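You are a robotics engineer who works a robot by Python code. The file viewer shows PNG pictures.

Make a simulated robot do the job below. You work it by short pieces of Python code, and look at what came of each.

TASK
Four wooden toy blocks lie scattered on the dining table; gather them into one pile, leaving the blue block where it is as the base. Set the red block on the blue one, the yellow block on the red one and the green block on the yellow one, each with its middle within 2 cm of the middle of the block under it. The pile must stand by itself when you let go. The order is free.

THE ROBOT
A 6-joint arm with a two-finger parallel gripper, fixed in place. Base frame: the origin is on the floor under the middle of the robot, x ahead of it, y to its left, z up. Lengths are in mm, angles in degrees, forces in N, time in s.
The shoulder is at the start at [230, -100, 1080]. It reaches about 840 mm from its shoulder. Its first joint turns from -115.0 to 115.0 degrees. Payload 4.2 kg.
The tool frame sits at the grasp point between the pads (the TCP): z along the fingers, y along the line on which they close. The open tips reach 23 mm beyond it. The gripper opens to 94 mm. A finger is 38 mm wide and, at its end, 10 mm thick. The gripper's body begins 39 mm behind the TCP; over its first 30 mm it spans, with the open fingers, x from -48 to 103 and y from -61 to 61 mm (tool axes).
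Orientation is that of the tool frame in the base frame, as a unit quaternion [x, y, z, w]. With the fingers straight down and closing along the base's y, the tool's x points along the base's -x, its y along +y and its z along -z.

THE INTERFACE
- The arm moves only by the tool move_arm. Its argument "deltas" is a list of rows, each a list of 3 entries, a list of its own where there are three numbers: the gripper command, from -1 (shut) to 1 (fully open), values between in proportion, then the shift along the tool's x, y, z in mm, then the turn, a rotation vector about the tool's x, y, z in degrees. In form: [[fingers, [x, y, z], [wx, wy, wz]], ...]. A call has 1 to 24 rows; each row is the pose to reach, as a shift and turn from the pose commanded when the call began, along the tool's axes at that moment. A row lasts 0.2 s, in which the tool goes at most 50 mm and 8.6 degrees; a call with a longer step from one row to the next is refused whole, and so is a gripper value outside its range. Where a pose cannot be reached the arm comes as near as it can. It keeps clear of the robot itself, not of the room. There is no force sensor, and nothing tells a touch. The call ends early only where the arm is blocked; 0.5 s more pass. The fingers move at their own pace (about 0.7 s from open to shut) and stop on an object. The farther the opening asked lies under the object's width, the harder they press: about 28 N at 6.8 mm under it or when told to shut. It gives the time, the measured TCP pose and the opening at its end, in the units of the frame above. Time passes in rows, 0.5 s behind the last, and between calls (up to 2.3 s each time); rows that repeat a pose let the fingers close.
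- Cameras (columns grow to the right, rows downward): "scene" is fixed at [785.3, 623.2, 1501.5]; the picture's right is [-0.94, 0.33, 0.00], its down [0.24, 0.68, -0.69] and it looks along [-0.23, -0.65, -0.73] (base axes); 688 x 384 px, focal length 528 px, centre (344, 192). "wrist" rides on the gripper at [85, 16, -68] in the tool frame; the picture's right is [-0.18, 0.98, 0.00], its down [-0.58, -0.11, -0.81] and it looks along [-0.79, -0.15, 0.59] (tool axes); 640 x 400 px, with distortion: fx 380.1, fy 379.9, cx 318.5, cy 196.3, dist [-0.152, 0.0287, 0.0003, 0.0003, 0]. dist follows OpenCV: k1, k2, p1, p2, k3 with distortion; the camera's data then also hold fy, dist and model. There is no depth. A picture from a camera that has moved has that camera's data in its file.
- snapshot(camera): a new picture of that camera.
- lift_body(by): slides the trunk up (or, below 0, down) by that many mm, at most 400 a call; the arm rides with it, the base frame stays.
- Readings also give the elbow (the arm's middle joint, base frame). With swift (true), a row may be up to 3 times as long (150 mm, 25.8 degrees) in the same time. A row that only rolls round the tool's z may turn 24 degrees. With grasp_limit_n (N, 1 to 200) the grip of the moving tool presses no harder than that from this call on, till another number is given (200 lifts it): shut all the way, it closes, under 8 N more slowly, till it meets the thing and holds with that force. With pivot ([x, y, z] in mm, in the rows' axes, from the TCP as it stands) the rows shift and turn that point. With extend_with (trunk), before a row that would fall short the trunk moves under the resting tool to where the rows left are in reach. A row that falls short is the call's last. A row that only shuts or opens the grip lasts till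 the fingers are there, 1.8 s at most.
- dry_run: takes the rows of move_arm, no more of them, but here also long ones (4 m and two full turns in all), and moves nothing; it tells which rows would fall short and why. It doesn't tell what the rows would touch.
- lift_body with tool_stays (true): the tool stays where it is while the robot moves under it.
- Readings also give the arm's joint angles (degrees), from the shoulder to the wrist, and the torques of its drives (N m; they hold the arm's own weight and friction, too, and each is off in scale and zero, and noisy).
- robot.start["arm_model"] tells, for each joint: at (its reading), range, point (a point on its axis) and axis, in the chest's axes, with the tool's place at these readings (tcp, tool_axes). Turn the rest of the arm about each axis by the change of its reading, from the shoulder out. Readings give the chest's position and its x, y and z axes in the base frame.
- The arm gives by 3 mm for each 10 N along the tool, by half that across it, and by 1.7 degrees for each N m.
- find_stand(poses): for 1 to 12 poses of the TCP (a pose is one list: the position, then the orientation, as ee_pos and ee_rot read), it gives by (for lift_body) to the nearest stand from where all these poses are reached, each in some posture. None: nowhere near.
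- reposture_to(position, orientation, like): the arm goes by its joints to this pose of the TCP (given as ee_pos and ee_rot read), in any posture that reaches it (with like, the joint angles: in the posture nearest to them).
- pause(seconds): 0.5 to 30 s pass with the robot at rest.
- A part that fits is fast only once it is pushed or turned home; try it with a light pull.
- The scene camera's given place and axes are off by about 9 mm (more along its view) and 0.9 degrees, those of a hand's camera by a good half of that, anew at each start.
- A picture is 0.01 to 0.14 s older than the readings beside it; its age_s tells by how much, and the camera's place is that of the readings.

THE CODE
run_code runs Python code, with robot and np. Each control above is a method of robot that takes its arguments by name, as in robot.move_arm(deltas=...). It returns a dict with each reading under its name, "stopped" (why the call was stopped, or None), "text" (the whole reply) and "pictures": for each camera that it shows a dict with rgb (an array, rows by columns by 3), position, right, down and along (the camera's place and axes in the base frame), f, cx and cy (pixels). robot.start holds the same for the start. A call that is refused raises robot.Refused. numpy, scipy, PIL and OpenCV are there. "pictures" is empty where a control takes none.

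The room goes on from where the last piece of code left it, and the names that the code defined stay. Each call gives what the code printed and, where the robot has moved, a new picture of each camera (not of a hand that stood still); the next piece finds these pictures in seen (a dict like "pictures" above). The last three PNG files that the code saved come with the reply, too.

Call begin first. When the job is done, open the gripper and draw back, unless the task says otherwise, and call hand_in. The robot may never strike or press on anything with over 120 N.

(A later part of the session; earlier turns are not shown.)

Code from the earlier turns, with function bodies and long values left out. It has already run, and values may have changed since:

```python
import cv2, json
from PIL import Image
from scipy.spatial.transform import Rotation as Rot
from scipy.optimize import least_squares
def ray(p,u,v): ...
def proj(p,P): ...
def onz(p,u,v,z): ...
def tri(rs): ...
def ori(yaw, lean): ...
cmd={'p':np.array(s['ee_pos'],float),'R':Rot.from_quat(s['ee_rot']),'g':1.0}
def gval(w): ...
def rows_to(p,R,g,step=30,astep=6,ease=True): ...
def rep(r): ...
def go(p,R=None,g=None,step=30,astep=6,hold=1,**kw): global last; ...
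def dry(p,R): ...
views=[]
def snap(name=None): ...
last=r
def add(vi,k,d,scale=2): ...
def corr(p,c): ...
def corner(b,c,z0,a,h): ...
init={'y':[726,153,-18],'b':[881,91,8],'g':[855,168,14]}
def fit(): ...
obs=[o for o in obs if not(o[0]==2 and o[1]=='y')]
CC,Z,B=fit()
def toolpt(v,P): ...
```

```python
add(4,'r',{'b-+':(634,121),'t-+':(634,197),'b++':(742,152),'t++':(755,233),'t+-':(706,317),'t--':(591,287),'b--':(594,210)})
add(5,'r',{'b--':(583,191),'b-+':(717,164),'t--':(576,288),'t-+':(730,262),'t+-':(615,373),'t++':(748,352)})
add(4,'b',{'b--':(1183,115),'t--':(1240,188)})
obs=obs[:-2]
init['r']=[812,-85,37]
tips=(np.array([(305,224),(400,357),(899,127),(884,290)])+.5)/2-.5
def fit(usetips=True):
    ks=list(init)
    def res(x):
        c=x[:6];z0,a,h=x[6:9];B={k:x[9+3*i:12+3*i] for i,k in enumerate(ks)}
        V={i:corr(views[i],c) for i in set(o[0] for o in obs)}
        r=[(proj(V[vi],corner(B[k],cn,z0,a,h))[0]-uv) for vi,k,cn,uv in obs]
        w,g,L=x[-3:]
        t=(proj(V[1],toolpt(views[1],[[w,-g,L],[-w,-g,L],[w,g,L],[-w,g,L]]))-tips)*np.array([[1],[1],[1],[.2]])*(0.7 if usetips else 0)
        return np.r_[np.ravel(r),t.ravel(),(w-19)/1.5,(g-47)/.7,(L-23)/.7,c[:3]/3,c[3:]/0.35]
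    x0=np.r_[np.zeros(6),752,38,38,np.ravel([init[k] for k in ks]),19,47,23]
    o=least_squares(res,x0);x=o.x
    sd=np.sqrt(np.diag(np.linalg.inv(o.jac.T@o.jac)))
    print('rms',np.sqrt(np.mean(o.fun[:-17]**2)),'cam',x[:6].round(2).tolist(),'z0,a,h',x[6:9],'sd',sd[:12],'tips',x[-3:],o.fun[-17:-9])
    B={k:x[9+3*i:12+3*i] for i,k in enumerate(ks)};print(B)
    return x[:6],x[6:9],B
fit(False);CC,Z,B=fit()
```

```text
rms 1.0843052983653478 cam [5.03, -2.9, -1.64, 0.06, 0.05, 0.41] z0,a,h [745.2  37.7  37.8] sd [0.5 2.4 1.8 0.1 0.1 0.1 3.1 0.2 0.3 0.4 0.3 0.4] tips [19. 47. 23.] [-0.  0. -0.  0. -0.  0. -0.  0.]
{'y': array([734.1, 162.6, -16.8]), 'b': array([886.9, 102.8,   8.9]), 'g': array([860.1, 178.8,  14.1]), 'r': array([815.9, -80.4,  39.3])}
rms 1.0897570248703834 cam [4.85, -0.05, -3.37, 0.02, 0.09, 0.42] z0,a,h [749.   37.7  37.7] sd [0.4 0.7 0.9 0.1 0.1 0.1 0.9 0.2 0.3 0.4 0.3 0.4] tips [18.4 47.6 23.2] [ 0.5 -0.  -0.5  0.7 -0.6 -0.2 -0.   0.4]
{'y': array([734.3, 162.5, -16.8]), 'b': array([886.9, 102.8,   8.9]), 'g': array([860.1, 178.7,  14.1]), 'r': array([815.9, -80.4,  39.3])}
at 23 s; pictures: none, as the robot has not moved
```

```python
z0=749.3;A=38.0;GH=32
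def overlay(p,boxes,name,crop=None,scale=2):
    q=corr(p,CC) if 'dist' in p else p
    im=np.array(Image.fromarray(p['rgb']).resize((p['rgb'].shape[1]*scale,p['rgb'].shape[0]*scale),Image.LANCZOS))
    for b,zb in boxes:
        for cn in ['b--','b-+','b+-','b++','t--','t-+','t+-','t++']:
            uv=(proj(q,corner(np.array(b,float),cn,zb,A,A))[0]+.5)*scale-.5
            if np.all(np.abs(uv)<5000): cv2.circle(im,(int(round(uv[0])),int(round(uv[1]))),3,(255,0,255) if cn[0]=='t' else (0,255,255),-1)
    im=Image.fromarray(im)
    if crop: im=im.crop(tuple(c*scale for c in crop))
    im.save(name)
go([765,-100,890],ori(30,5))
G=B['g']
dry([G[0],G[1],z0+GH],ori(G[2],13));dry([G[0],G[1],z0+GH+90],ori(G[2],13))
go([G[0]-15,G[1]-4,z0+GH+90],ori(G[2],13),g=gval(64))
go([G[0],G[1],z0+GH+45],step=15,hold=2)
p=snap();overlay(p,[(B[k],z0) for k in B],'a.png')
```

```text
t 23.8 stopped None pos [767.7, -99.5, 889.7] err [ 2.7  0.5 -0.3] rerr [0.  0.3 0.1] w 94.1 
  q [1.2, 43.0, 0.0, 87.6, -3.5, 45.3, -28.8] tau [1.16, -19.29, -0.71, -6.26, -0.15, 0.05, -0.07] chest 1010.1
[np.float64(860.108880499857), np.float64(178.69338851417191), 781.3] every row is in reach
[np.float64(860.108880499857), np.float64(178.69338851417191), 871.3] every row is in reach
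t 27.3 stopped None pos [845.6, 176.3, 870.8] err [ 0.5  1.6 -0.5] rerr [-0.1  0.  -0.1] w 64.0 
  q [-25.3, 65.7, 0.0, 45.4, 4.6, 56.2, 7.2] tau [0.83, -24.38, -0.91, -6.89, 0.0, -0.16, -0.01] chest 1010.1
t 29.0 stopped None pos [860.9, 177.7, 825.1] err [ 0.8 -1.  -1.2] rerr [-0.1  0.  -0. ] w 64.0 
  q [-25.0, 74.5, 0.0, 34.9, 4.7, 57.8, 6.7] tau [0.96, -25.24, -0.81, -6.97, 0.04, -0.15, 0.01] chest 1010.1
at 29 s; pictures: scene, wrist, a.png
```

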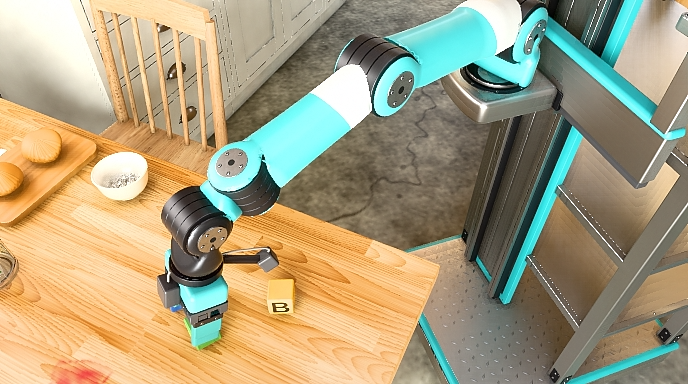

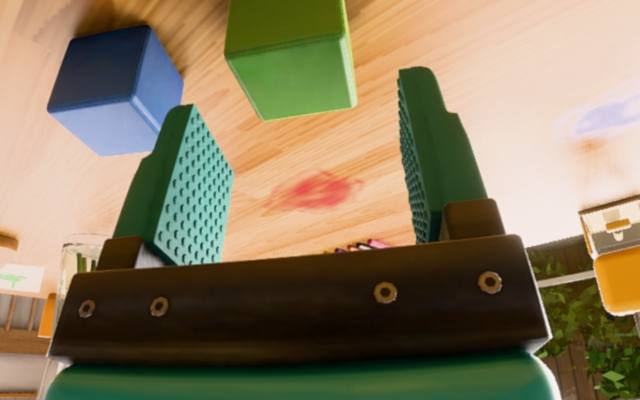

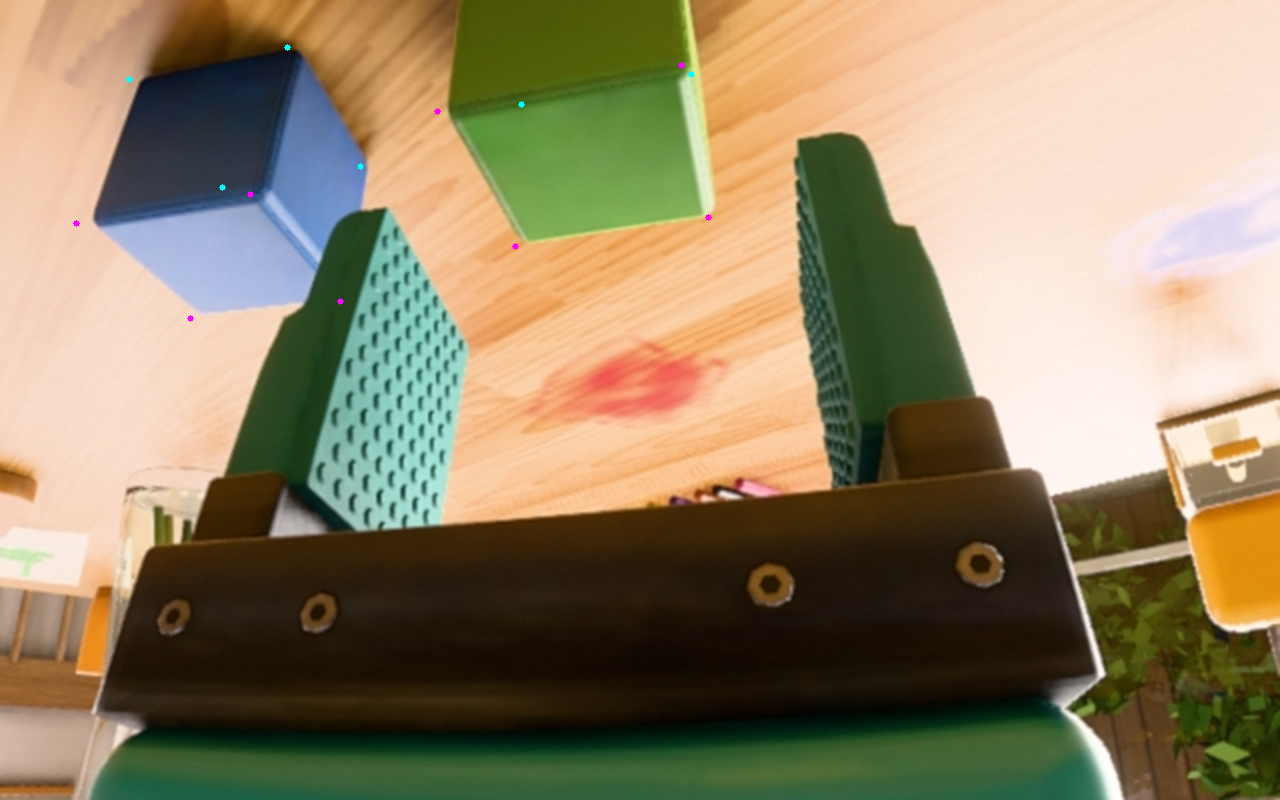

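```python
add(6,'g',{'t--':(447,112),'t-+':(692,64),'t+-':(524,244),'t++':(716,216)})
add(6,'b',{'b--':(141,77),'b-+':(298,47),'t--':(91,222),'t-+':(263,193),'t+-':(198,314),'b++':(368,166)})
CC,Z,B=fit();G=B['g']
go([G[0]-1,G[1]+0.5,z0+GH+15],step=10)
go([G[0]-1,G[1]+0.5,z0+GH+1],step=6,hold=2)
p=snap();overlay(p,[(B[k],z0) for k in B],'a.png')
```

```text
rms 1.1179110841703015 cam [4.19, 1.13, -6.4, 0.19, 0.24, 0.3] z0,a,h [748.7  38.2  38.4] sd [0.3 0.6 0.5 0.1 0.1 0.1 0.7 0.1 0.2 0.3 0.3 0.4] tips [18.9 48.4 22.8] [ 1.6 -0.5  0.3  0.7  0.2  0.1  0.   0.4]
{'y': array([732.9, 162.6, -16.5]), 'b': array([887.2, 102.8,   8.9]), 'g': array([859.9, 179.5,  14.4]), 'r': array([815.8, -80.4,  39.5])}
t 30.6 stopped None pos [860.2, 181.2, 795.3] err [ 1.3  1.2 -1. ] rerr [-0.1  0.  -0. ] w 64.0 
  q [-25.1, 77.4, 0.0, 34.4, 4.4, 55.5, 7.2] tau [0.93, -24.88, -0.87, -7.47, 0.07, -0.05, -0.03] chest 1010.1
t 32.1 stopped None pos [861.1, 180.3, 782.7] err [2.2 0.3 0.4] rerr [-0.1  0.  -0. ] w 64.0 
  q [-25.0, 79.3, 0.0, 33.0, 4.3, 55.0, 7.1] tau [0.89, -25.03, -0.79, -6.92, 0.04, -0.12, -0.03] chest 1010.1
at 32 s; pictures: scene, wrist, a.png
```

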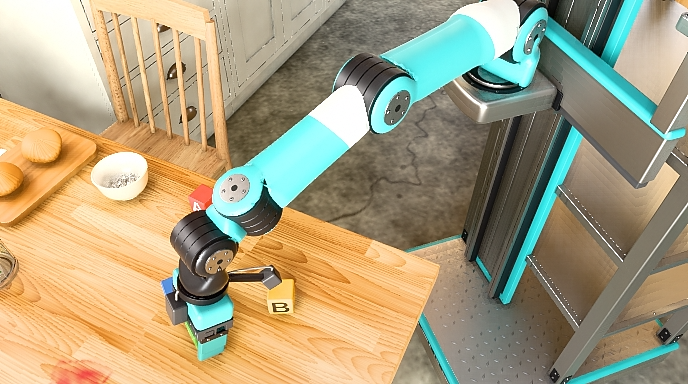

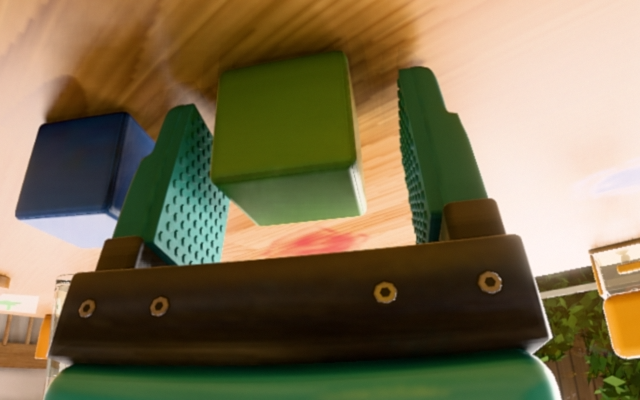

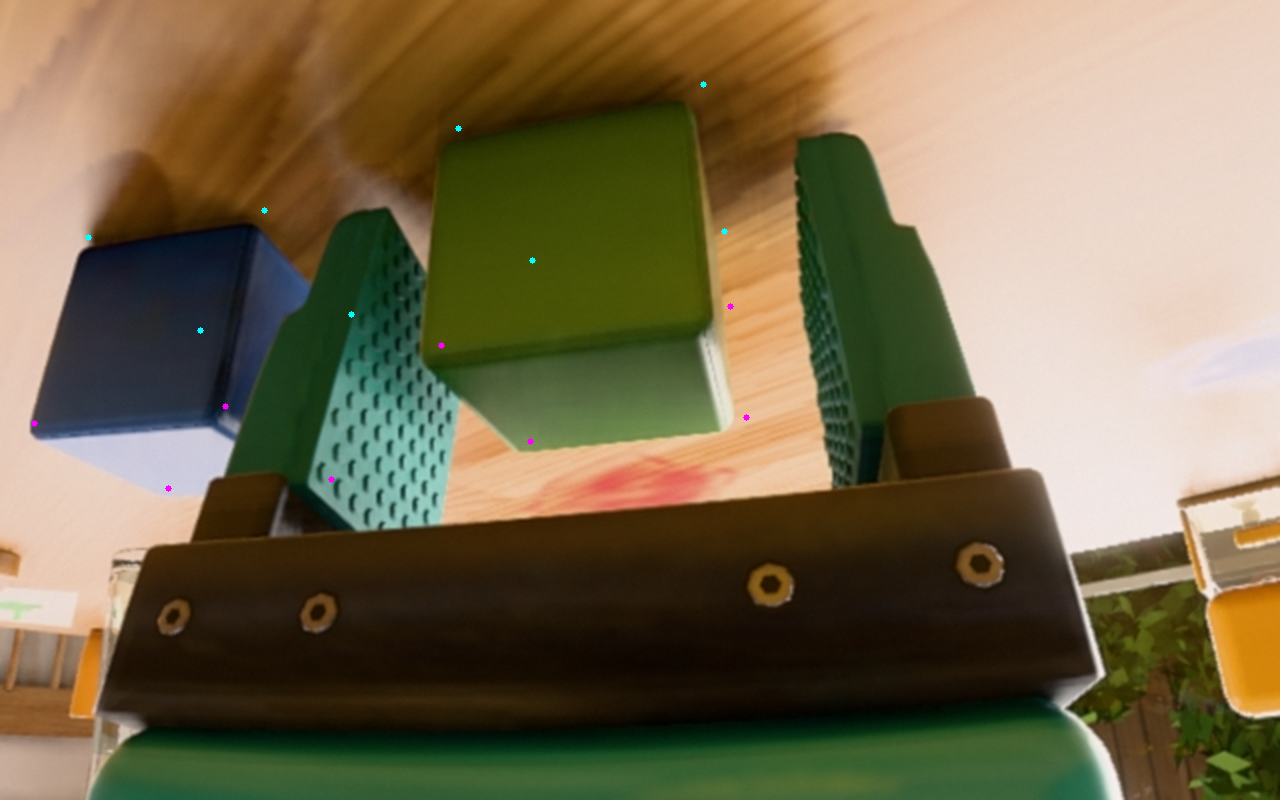

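```python
def grip(g,n=5,**kw):
    global last
    r=robot.move_arm(deltas=[[g,[0,0,0],[0,0,0]]]*n,**kw);cmd['g']=g;last=r;rep(r);return r
grip(-1,6,grasp_limit_n=15)
p=snap('a.png');zpick=cmd['p'][2]
go(cmd['p']+[-4,0,45],step=12)
p=snap('b.png')
```

```text
t 34.5 stopped None pos [860.7, 180.3, 783.0] err [1.8 0.3 0.7] rerr [ 0.   0.2 -0.1] w 39.6 
  q [-25.0, 79.1, 0.0, 33.3, 4.3, 54.9, 7.2] tau [0.99, -24.59, -0.76, -7.0, 0.11, -0.09, -0.02] chest 1010.1
t 36.1 stopped None pos [857.7, 180.0, 828.2] err [2.8 0.  0.9] rerr [-0.1  0.1 -0.1] w 39.6 
  q [-25.2, 72.8, 0.0, 38.1, 4.5, 56.3, 7.1] tau [0.77, -24.56, -0.76, -7.27, 0.06, -0.17, -0.03] chest 1010.1
at 36 s; pictures: scene, wrist, a.png, b.png
```

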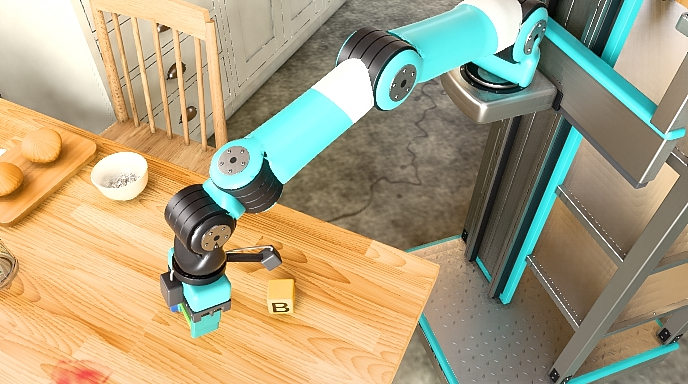

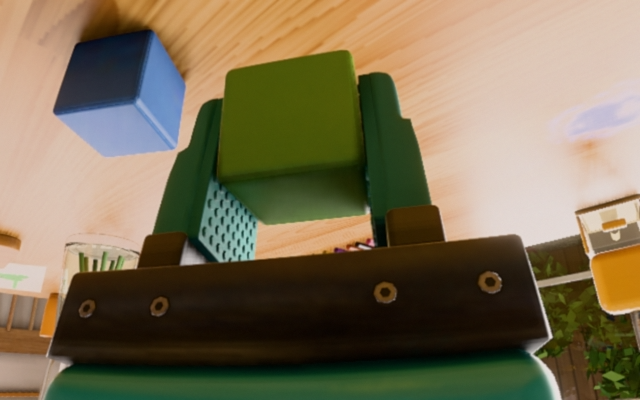

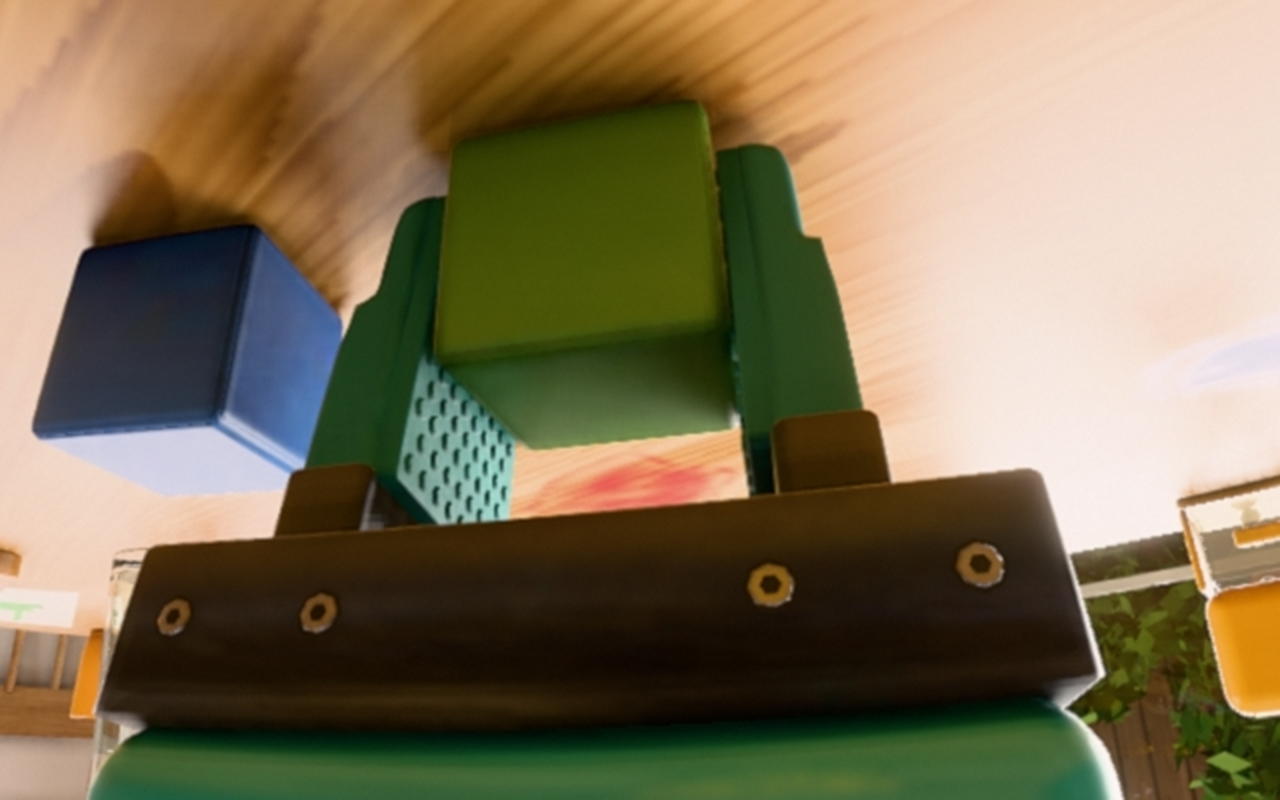

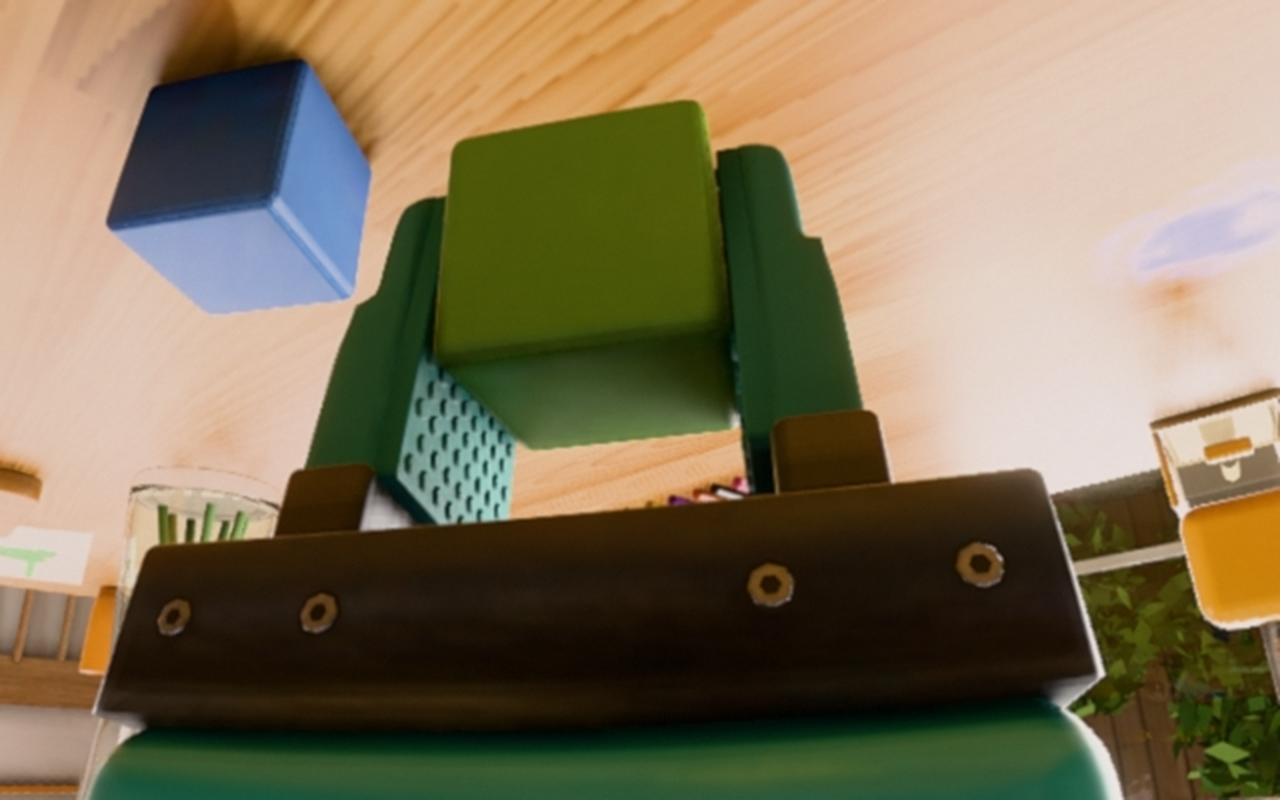

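```python
A=40.0
T=np.array([780,290.]);Ty=20
dry([*T,zpick],ori(Ty,13))
go([*T,zpick+45],ori(Ty,13),step=25)
go([*T,zpick+8],step=12)
snap('a.png')
go([*T,zpick-0.5],step=3,hold=2)
snap('b.png')
```

```text
[np.float64(780.0), np.float64(290.0), np.float64(782.3)] every row is in reach
t 38.4 stopped None pos [781.8, 289.0, 829.0] err [ 1.8 -1.   1.7] rerr [-0.2 -0.1 -0.2] w 39.6 
  q [-37.0, 69.5, 0.0, 45.2, 6.6, 52.7, 11.4] tau [0.7, -24.12, -0.95, -7.41, 0.09, 0.01, 0.02] chest 1010.1
t 39.9 stopped None pos [780.2, 291.0, 791.5] err [0.2 1.  1.2] rerr [-0.2 -0.1 -0.2] w 39.6 
  q [-37.1, 73.5, 0.0, 44.1, 6.2, 49.9, 12.0] tau [1.13, -24.33, -0.96, -7.23, 0.07, -0.03, -0.05] chest 1010.1
t 41.4 stopped None pos [780.4, 290.1, 783.9] err [0.4 0.1 2.1] rerr [-0.2  0.  -0.2] w 39.6 
  q [-37.0, 74.2, 0.0, 44.0, 6.1, 49.3, 12.0] tau [0.85, -24.85, -0.98, -6.98, 0.15, -0.1, -0.04] chest 1010.1
at 41 s; pictures: scene, wrist, a.png, b.png
```

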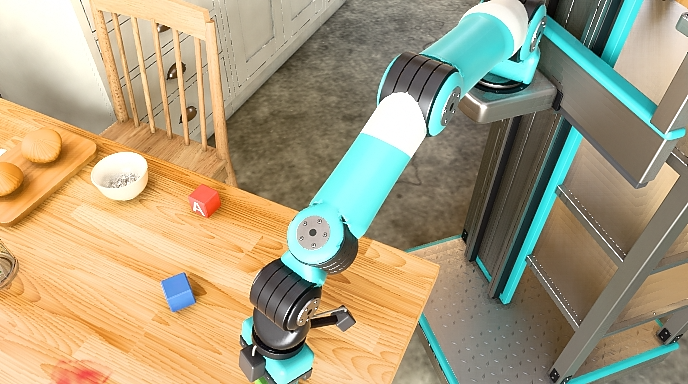

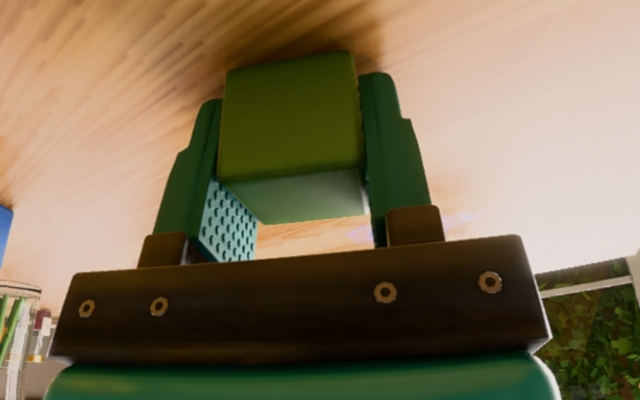

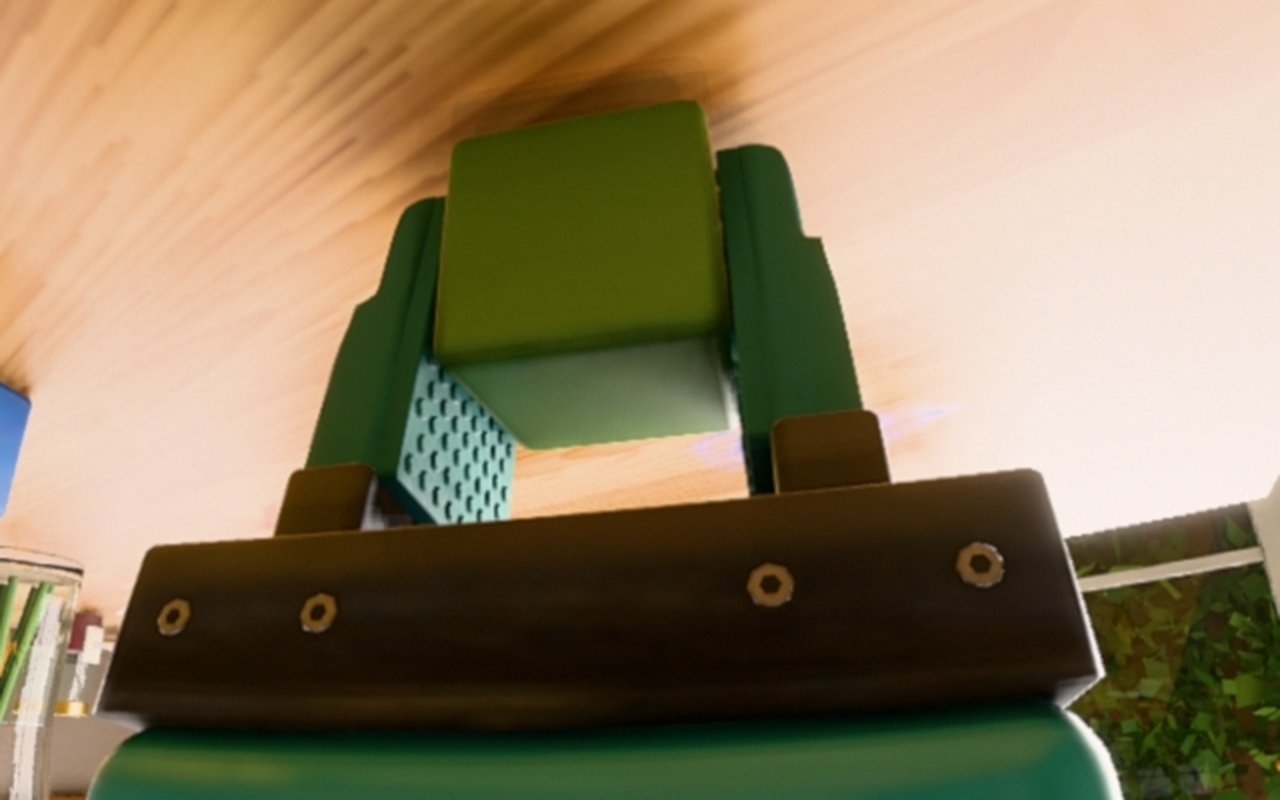

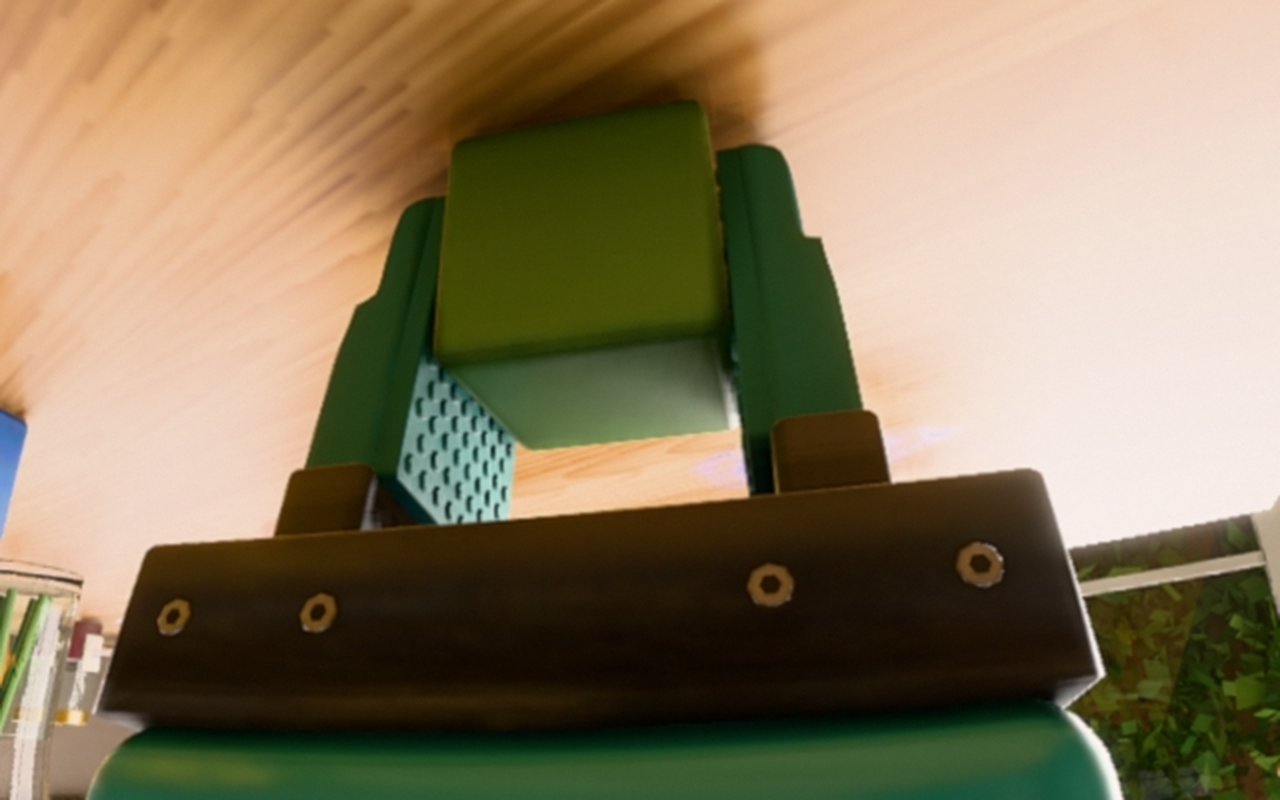

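```python
go([*T,zpick-2],step=3,hold=2)
grip(gval(66),4)
snap('a.png')
go([T[0]-8,T[1]-3,zpick+90],step=20)
Rr=B['r'];LEAN=14
dry([Rr[0],Rr[1],zpick],ori(Rr[2],LEAN));dry([*B['b'][:2],zpick+40],ori(B['b'][2],LEAN));dry([*B['b'][:2],zpick+150],ori(B['b'][2],LEAN))
go([Rr[0]-10,Rr[1]-8,zpick+90],ori(Rr[2],LEAN))
go([Rr[0]-1,Rr[1],zpick+45],step=15,hold=2)
p=snap();overlay(p,[(B['r'],z0-1)],'b.png')
```

```text
t 42.1 stopped None pos [780.3, 291.1, 782.6] err [0.3 1.1 2.3] rerr [-0.  -0.1 -0.2] w 39.6 
  q [-37.0, 74.5, 0.0, 43.4, 6.1, 49.6, 12.1] tau [0.57, -23.81, -0.81, -6.08, -0.03, 0.02, 0.01] chest 1010.1
t 43.3 stopped None pos [780.5, 290.4, 780.8] err [0.5 0.4 0.5] rerr [-0.  -0.1 -0.2] w 65.3 
  q [-37.0, 74.6, 0.0, 43.4, 6.0, 49.5, 12.1] tau [0.87, -24.59, -0.9, -6.87, 0.12, -0.09, -0.02] chest 1010.1
t 45.3 stopped None pos [775.4, 287.3, 872.1] err [ 3.4  0.3 -0.2] rerr [-0.  -0.1 -0.2] w 65.3 
  q [-37.3, 64.0, 0.0, 48.4, 6.9, 55.0, 11.3] tau [0.65, -24.29, -0.68, -6.82, 0.2, -0.06, -0.03] chest 1010.1
[np.float64(815.75429151525), np.float64(-80.41442145991697), np.float64(782.3)] every row is in reach
[np.float64(887.2190520245846), np.float64(102.80212759409324), np.float64(822.3)] every row is in reach
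[np.float64(887.2190520245846), np.float64(102.80212759409324), np.float64(932.3)] every row is in reach
t 49.6 stopped None pos [807.3, -88.4, 874.7] err [1.5 0.  2.4] rerr [ 0.   0.2 -0. ] w 65.3 
  q [3.4, 47.9, 0.0, 82.0, -12.2, 39.3, -34.1] tau [0.89, -20.45, -0.84, -6.31, -0.27, 0.04, -0.02] chest 1010.1
t 51.3 stopped None pos [815.8, -80.3, 828.3] err [1.  0.1 1. ] rerr [-0.   0.1 -0.3] w 65.3 
  q [2.2, 54.0, 0.0, 79.5, -11.3, 35.7, -34.1] tau [0.89, -21.93, -0.84, -5.67, -0.24, -0.07, -0.04] chest 1010.1
at 51 s; pictures: scene, wrist, a.png, b.png
```

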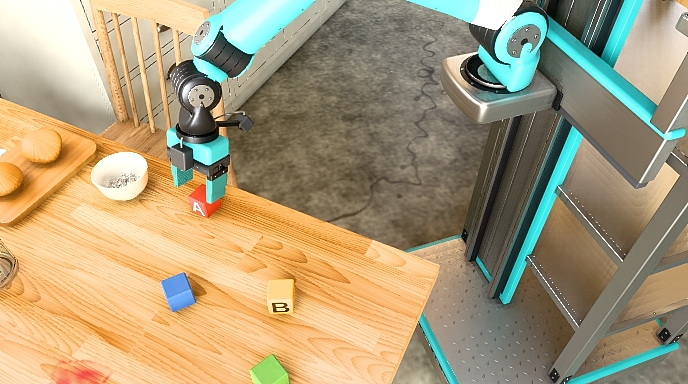

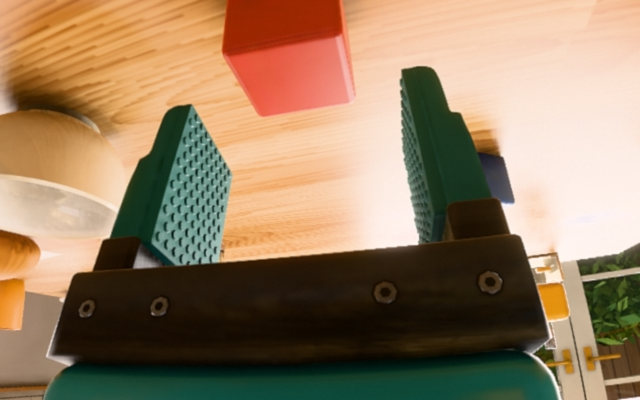

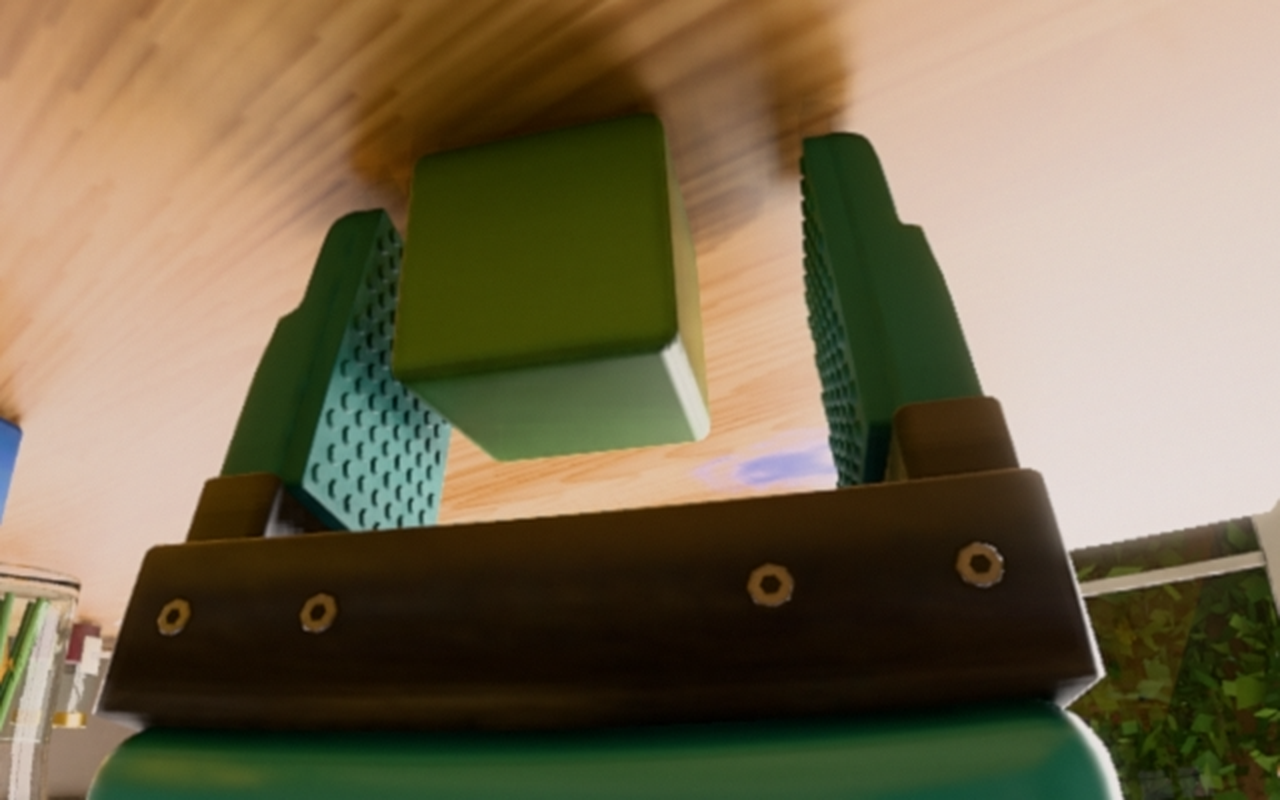

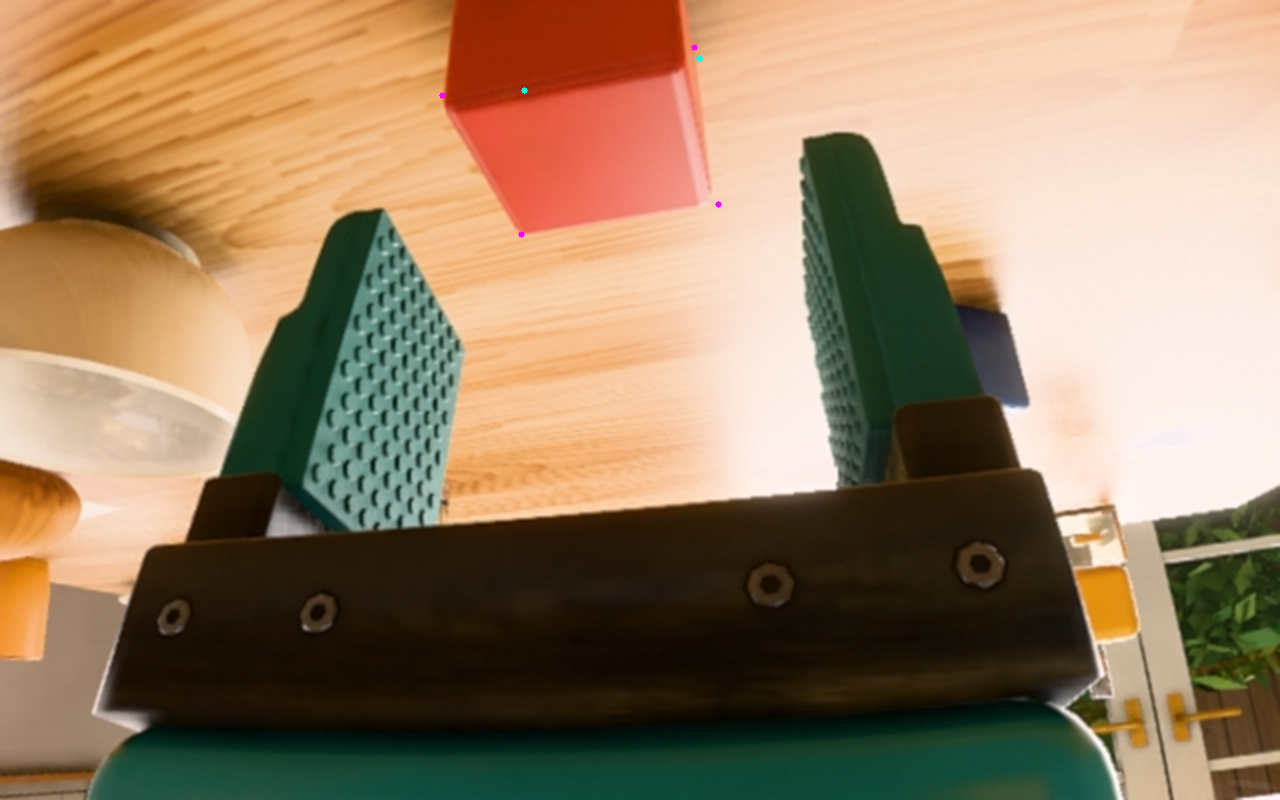

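```python
go([Rr[0]-1,Rr[1]-0.5,zpick+14],step=10)
go([Rr[0]-1,Rr[1]-0.5,zpick-0.5],step=6,hold=2)
p=snap();overlay(p,[(B['r'],z0-1)],'a.png')
grip(-1,6,grasp_limit_n=12)
pr=snap('b.png');zr=last['ee_pos'][2]
```

```text
t 53.0 stopped None pos [816.6, -80.7, 798.6] err [1.8 0.2 2.3] rerr [-0.   0.1 -0.3] w 65.3 
  q [2.3, 57.3, 0.0, 79.0, -11.0, 32.9, -34.8] tau [0.89, -21.44, -0.87, -6.0, -0.3, 0.04, 0.01] chest 1010.1
t 54.5 stopped None pos [817.2, -80.1, 782.5] err [2.4 0.8 0.7] rerr [-0.   0.1 -0.3] w 65.3 
  q [2.3, 59.0, 0.0, 78.5, -10.8, 31.7, -35.0] tau [0.8, -22.1, -0.87, -5.48, -0.27, -0.05, -0.03] chest 1010.1
t 57.3 stopped None pos [817.5, -80.3, 782.8] err [2.7 0.6 1. ] rerr [ 0.   0.2 -0.2] w 40.0 
  q [2.3, 59.0, 0.0, 78.4, -10.9, 31.8, -35.0] tau [0.87, -21.95, -0.87, -5.68, -0.28, -0.08, -0.03] chest 1010.1
at 57 s; pictures: scene, wrist, a.png, b.png
```

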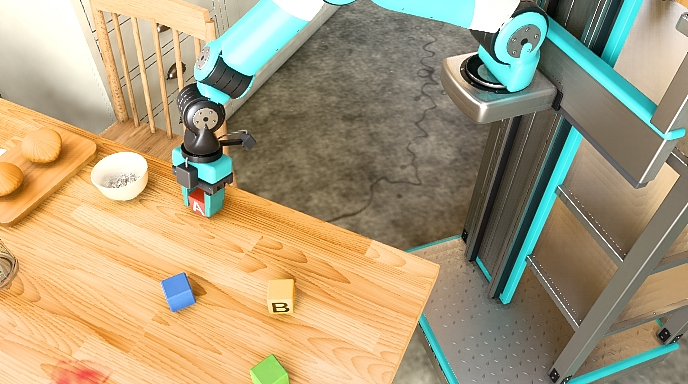

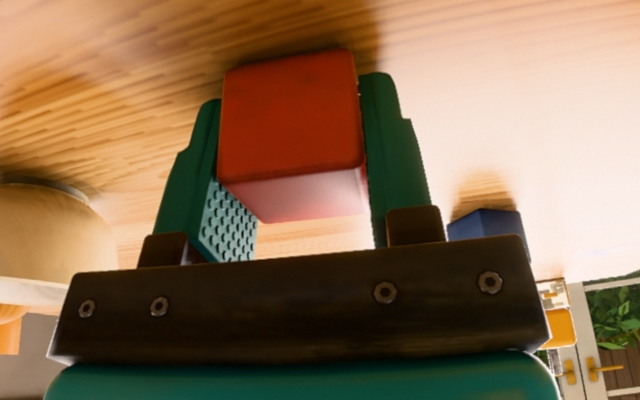

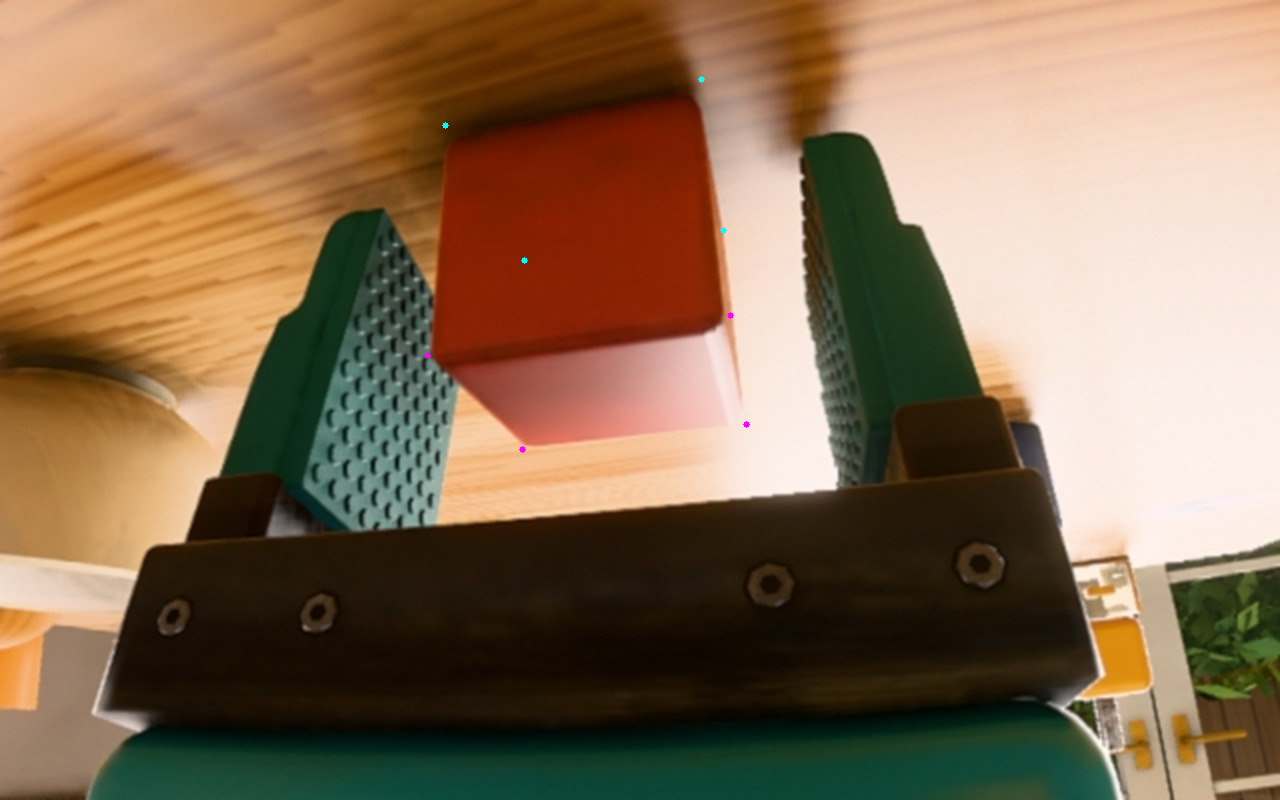

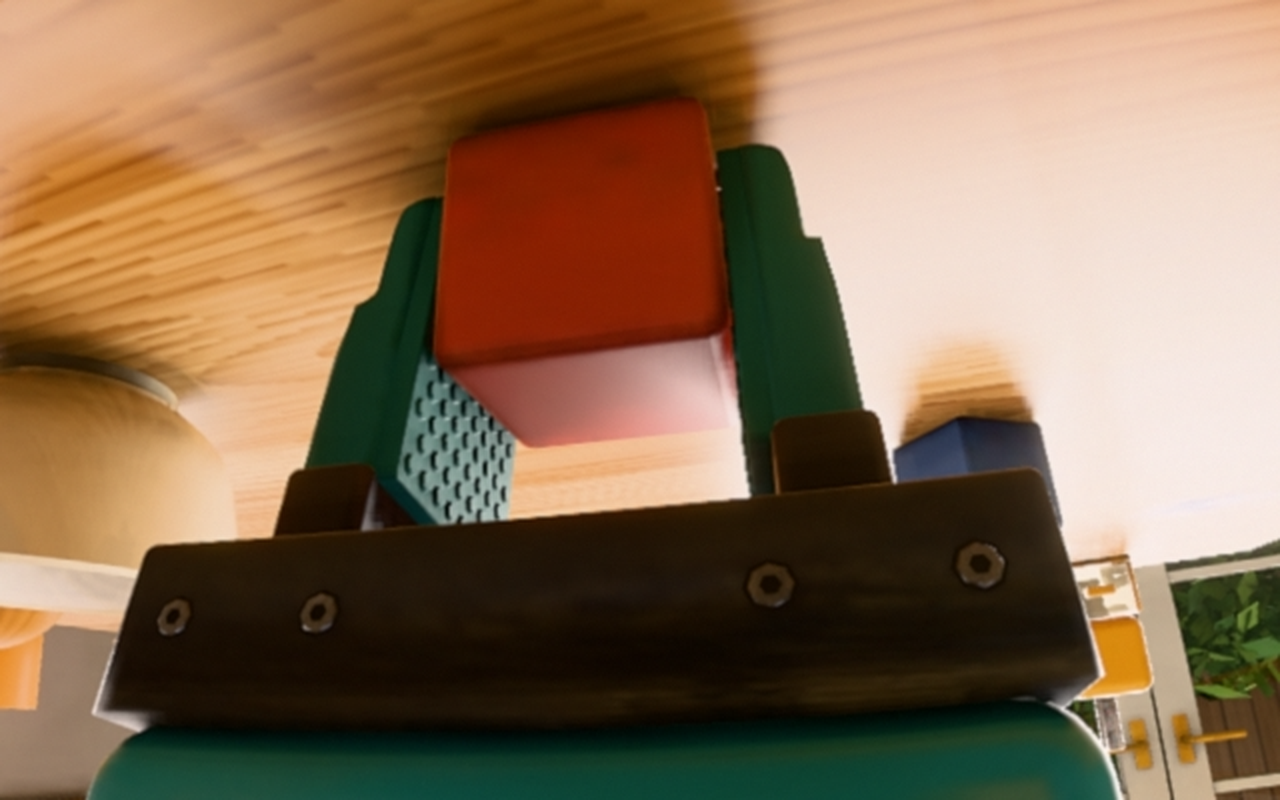

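```python
Bl=B['b']
go(cmd['p']+[0,0,85],step=18)
go([Bl[0]-1,Bl[1],zr+40+45],ori(Bl[2],LEAN),step=25)
go([Bl[0]-1,Bl[1],zr+40+12],step=10,hold=2)
p=snap();overlay(p,[(B['b'],z0-.5)],'a.png')
sp=robot.snapshot(camera='scene')['pictures']['scene'];Image.fromarray(sp['rgb']).crop((100,190,260,350)).resize((960,960),Image.LANCZOS).save('b.png')
```

```text
t 59.2 stopped None pos [816.2, -79.3, 869.5] err [1.4 1.6 2.7] rerr [ 0.   0.2 -0.2] w 40.0 
  q [2.3, 49.9, 0.0, 79.3, -12.1, 39.9, -33.0] tau [0.75, -20.99, -0.7, -6.65, -0.33, 0.01, 0.0] chest 1010.1
t 62.1 stopped None pos [884.7, 104.1, 868.0] err [-1.5  1.3  0.2] rerr [-0.1 -0.2 -0.1] w 40.0 
  q [-18.4, 68.5, 0.0, 40.2, 4.7, 57.3, 5.3] tau [1.22, -24.99, -0.78, -7.15, 0.01, -0.2, -0.05] chest 1010.1
t 63.7 stopped None pos [887.2, 103.9, 836.1] err [1.  1.1 1.3] rerr [-0.2 -0.2 -0. ] w 40.0 
  q [-18.4, 71.4, 0.0, 39.9, 4.3, 54.6, 5.7] tau [0.48, -25.41, -0.82, -7.1, 0.15, -0.21, -0.01] chest 1010.1
at 64 s; pictures: scene, wrist, a.png, b.png
```

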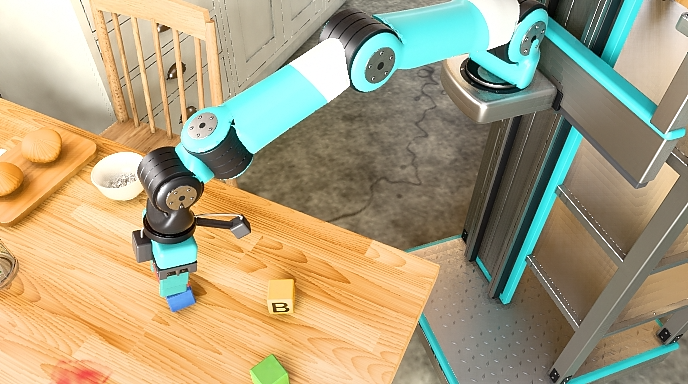

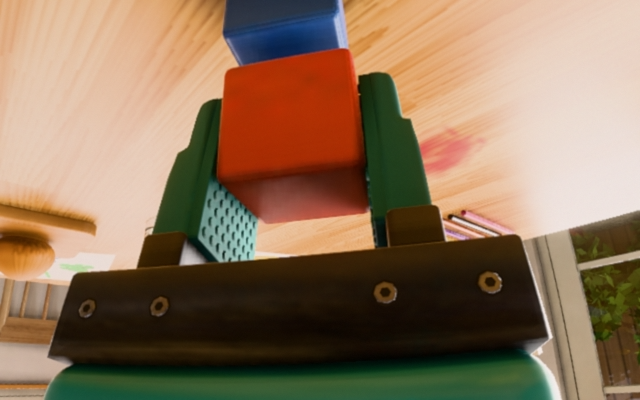

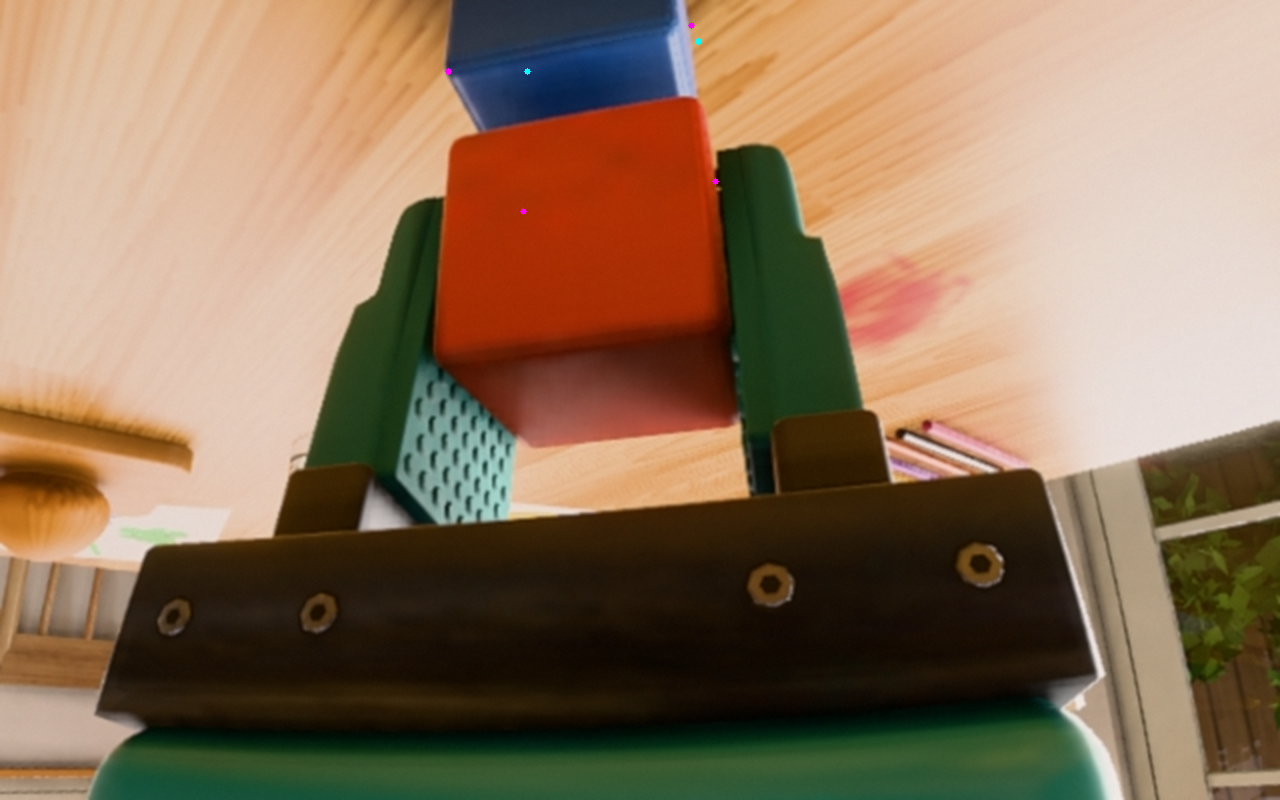

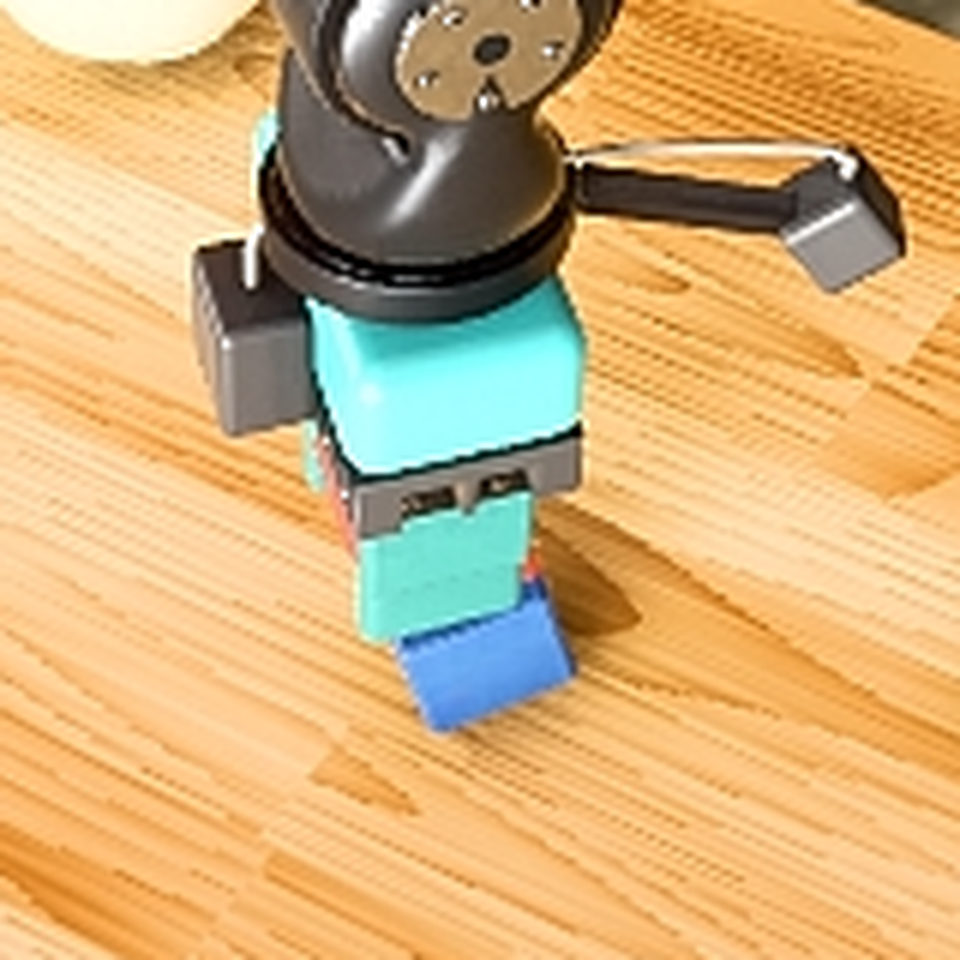

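```python
go([Bl[0]-1,Bl[1]-0.5,zr+40+2],step=3,hold=2)
snap('a.png')
go([Bl[0]-1,Bl[1]-0.5,zr+40-1.5],step=2,hold=2)
snap('b.png')
```

```text
t 65.4 stopped None pos [887.3, 102.8, 825.2] err [1.1 0.5 0.4] rerr [-0.2 -0.2 -0. ] w 40.0 
  q [-18.3, 72.3, 0.0, 40.0, 4.2, 53.6, 5.7] tau [0.91, -25.14, -0.91, -7.15, 0.11, -0.05, -0.03] chest 1010.1
t 66.5 stopped None pos [886.9, 102.6, 822.7] err [0.7 0.3 1.4] rerr [-0.  -0.2  0. ] w 40.0 
  q [-18.2, 72.6, 0.0, 39.8, 4.1, 53.5, 5.8] tau [1.11, -24.05, -0.79, -6.93, 0.03, -0.1, 0.0] chest 1010.1
at 67 s; pictures: scene, wrist, a.png, b.png
```

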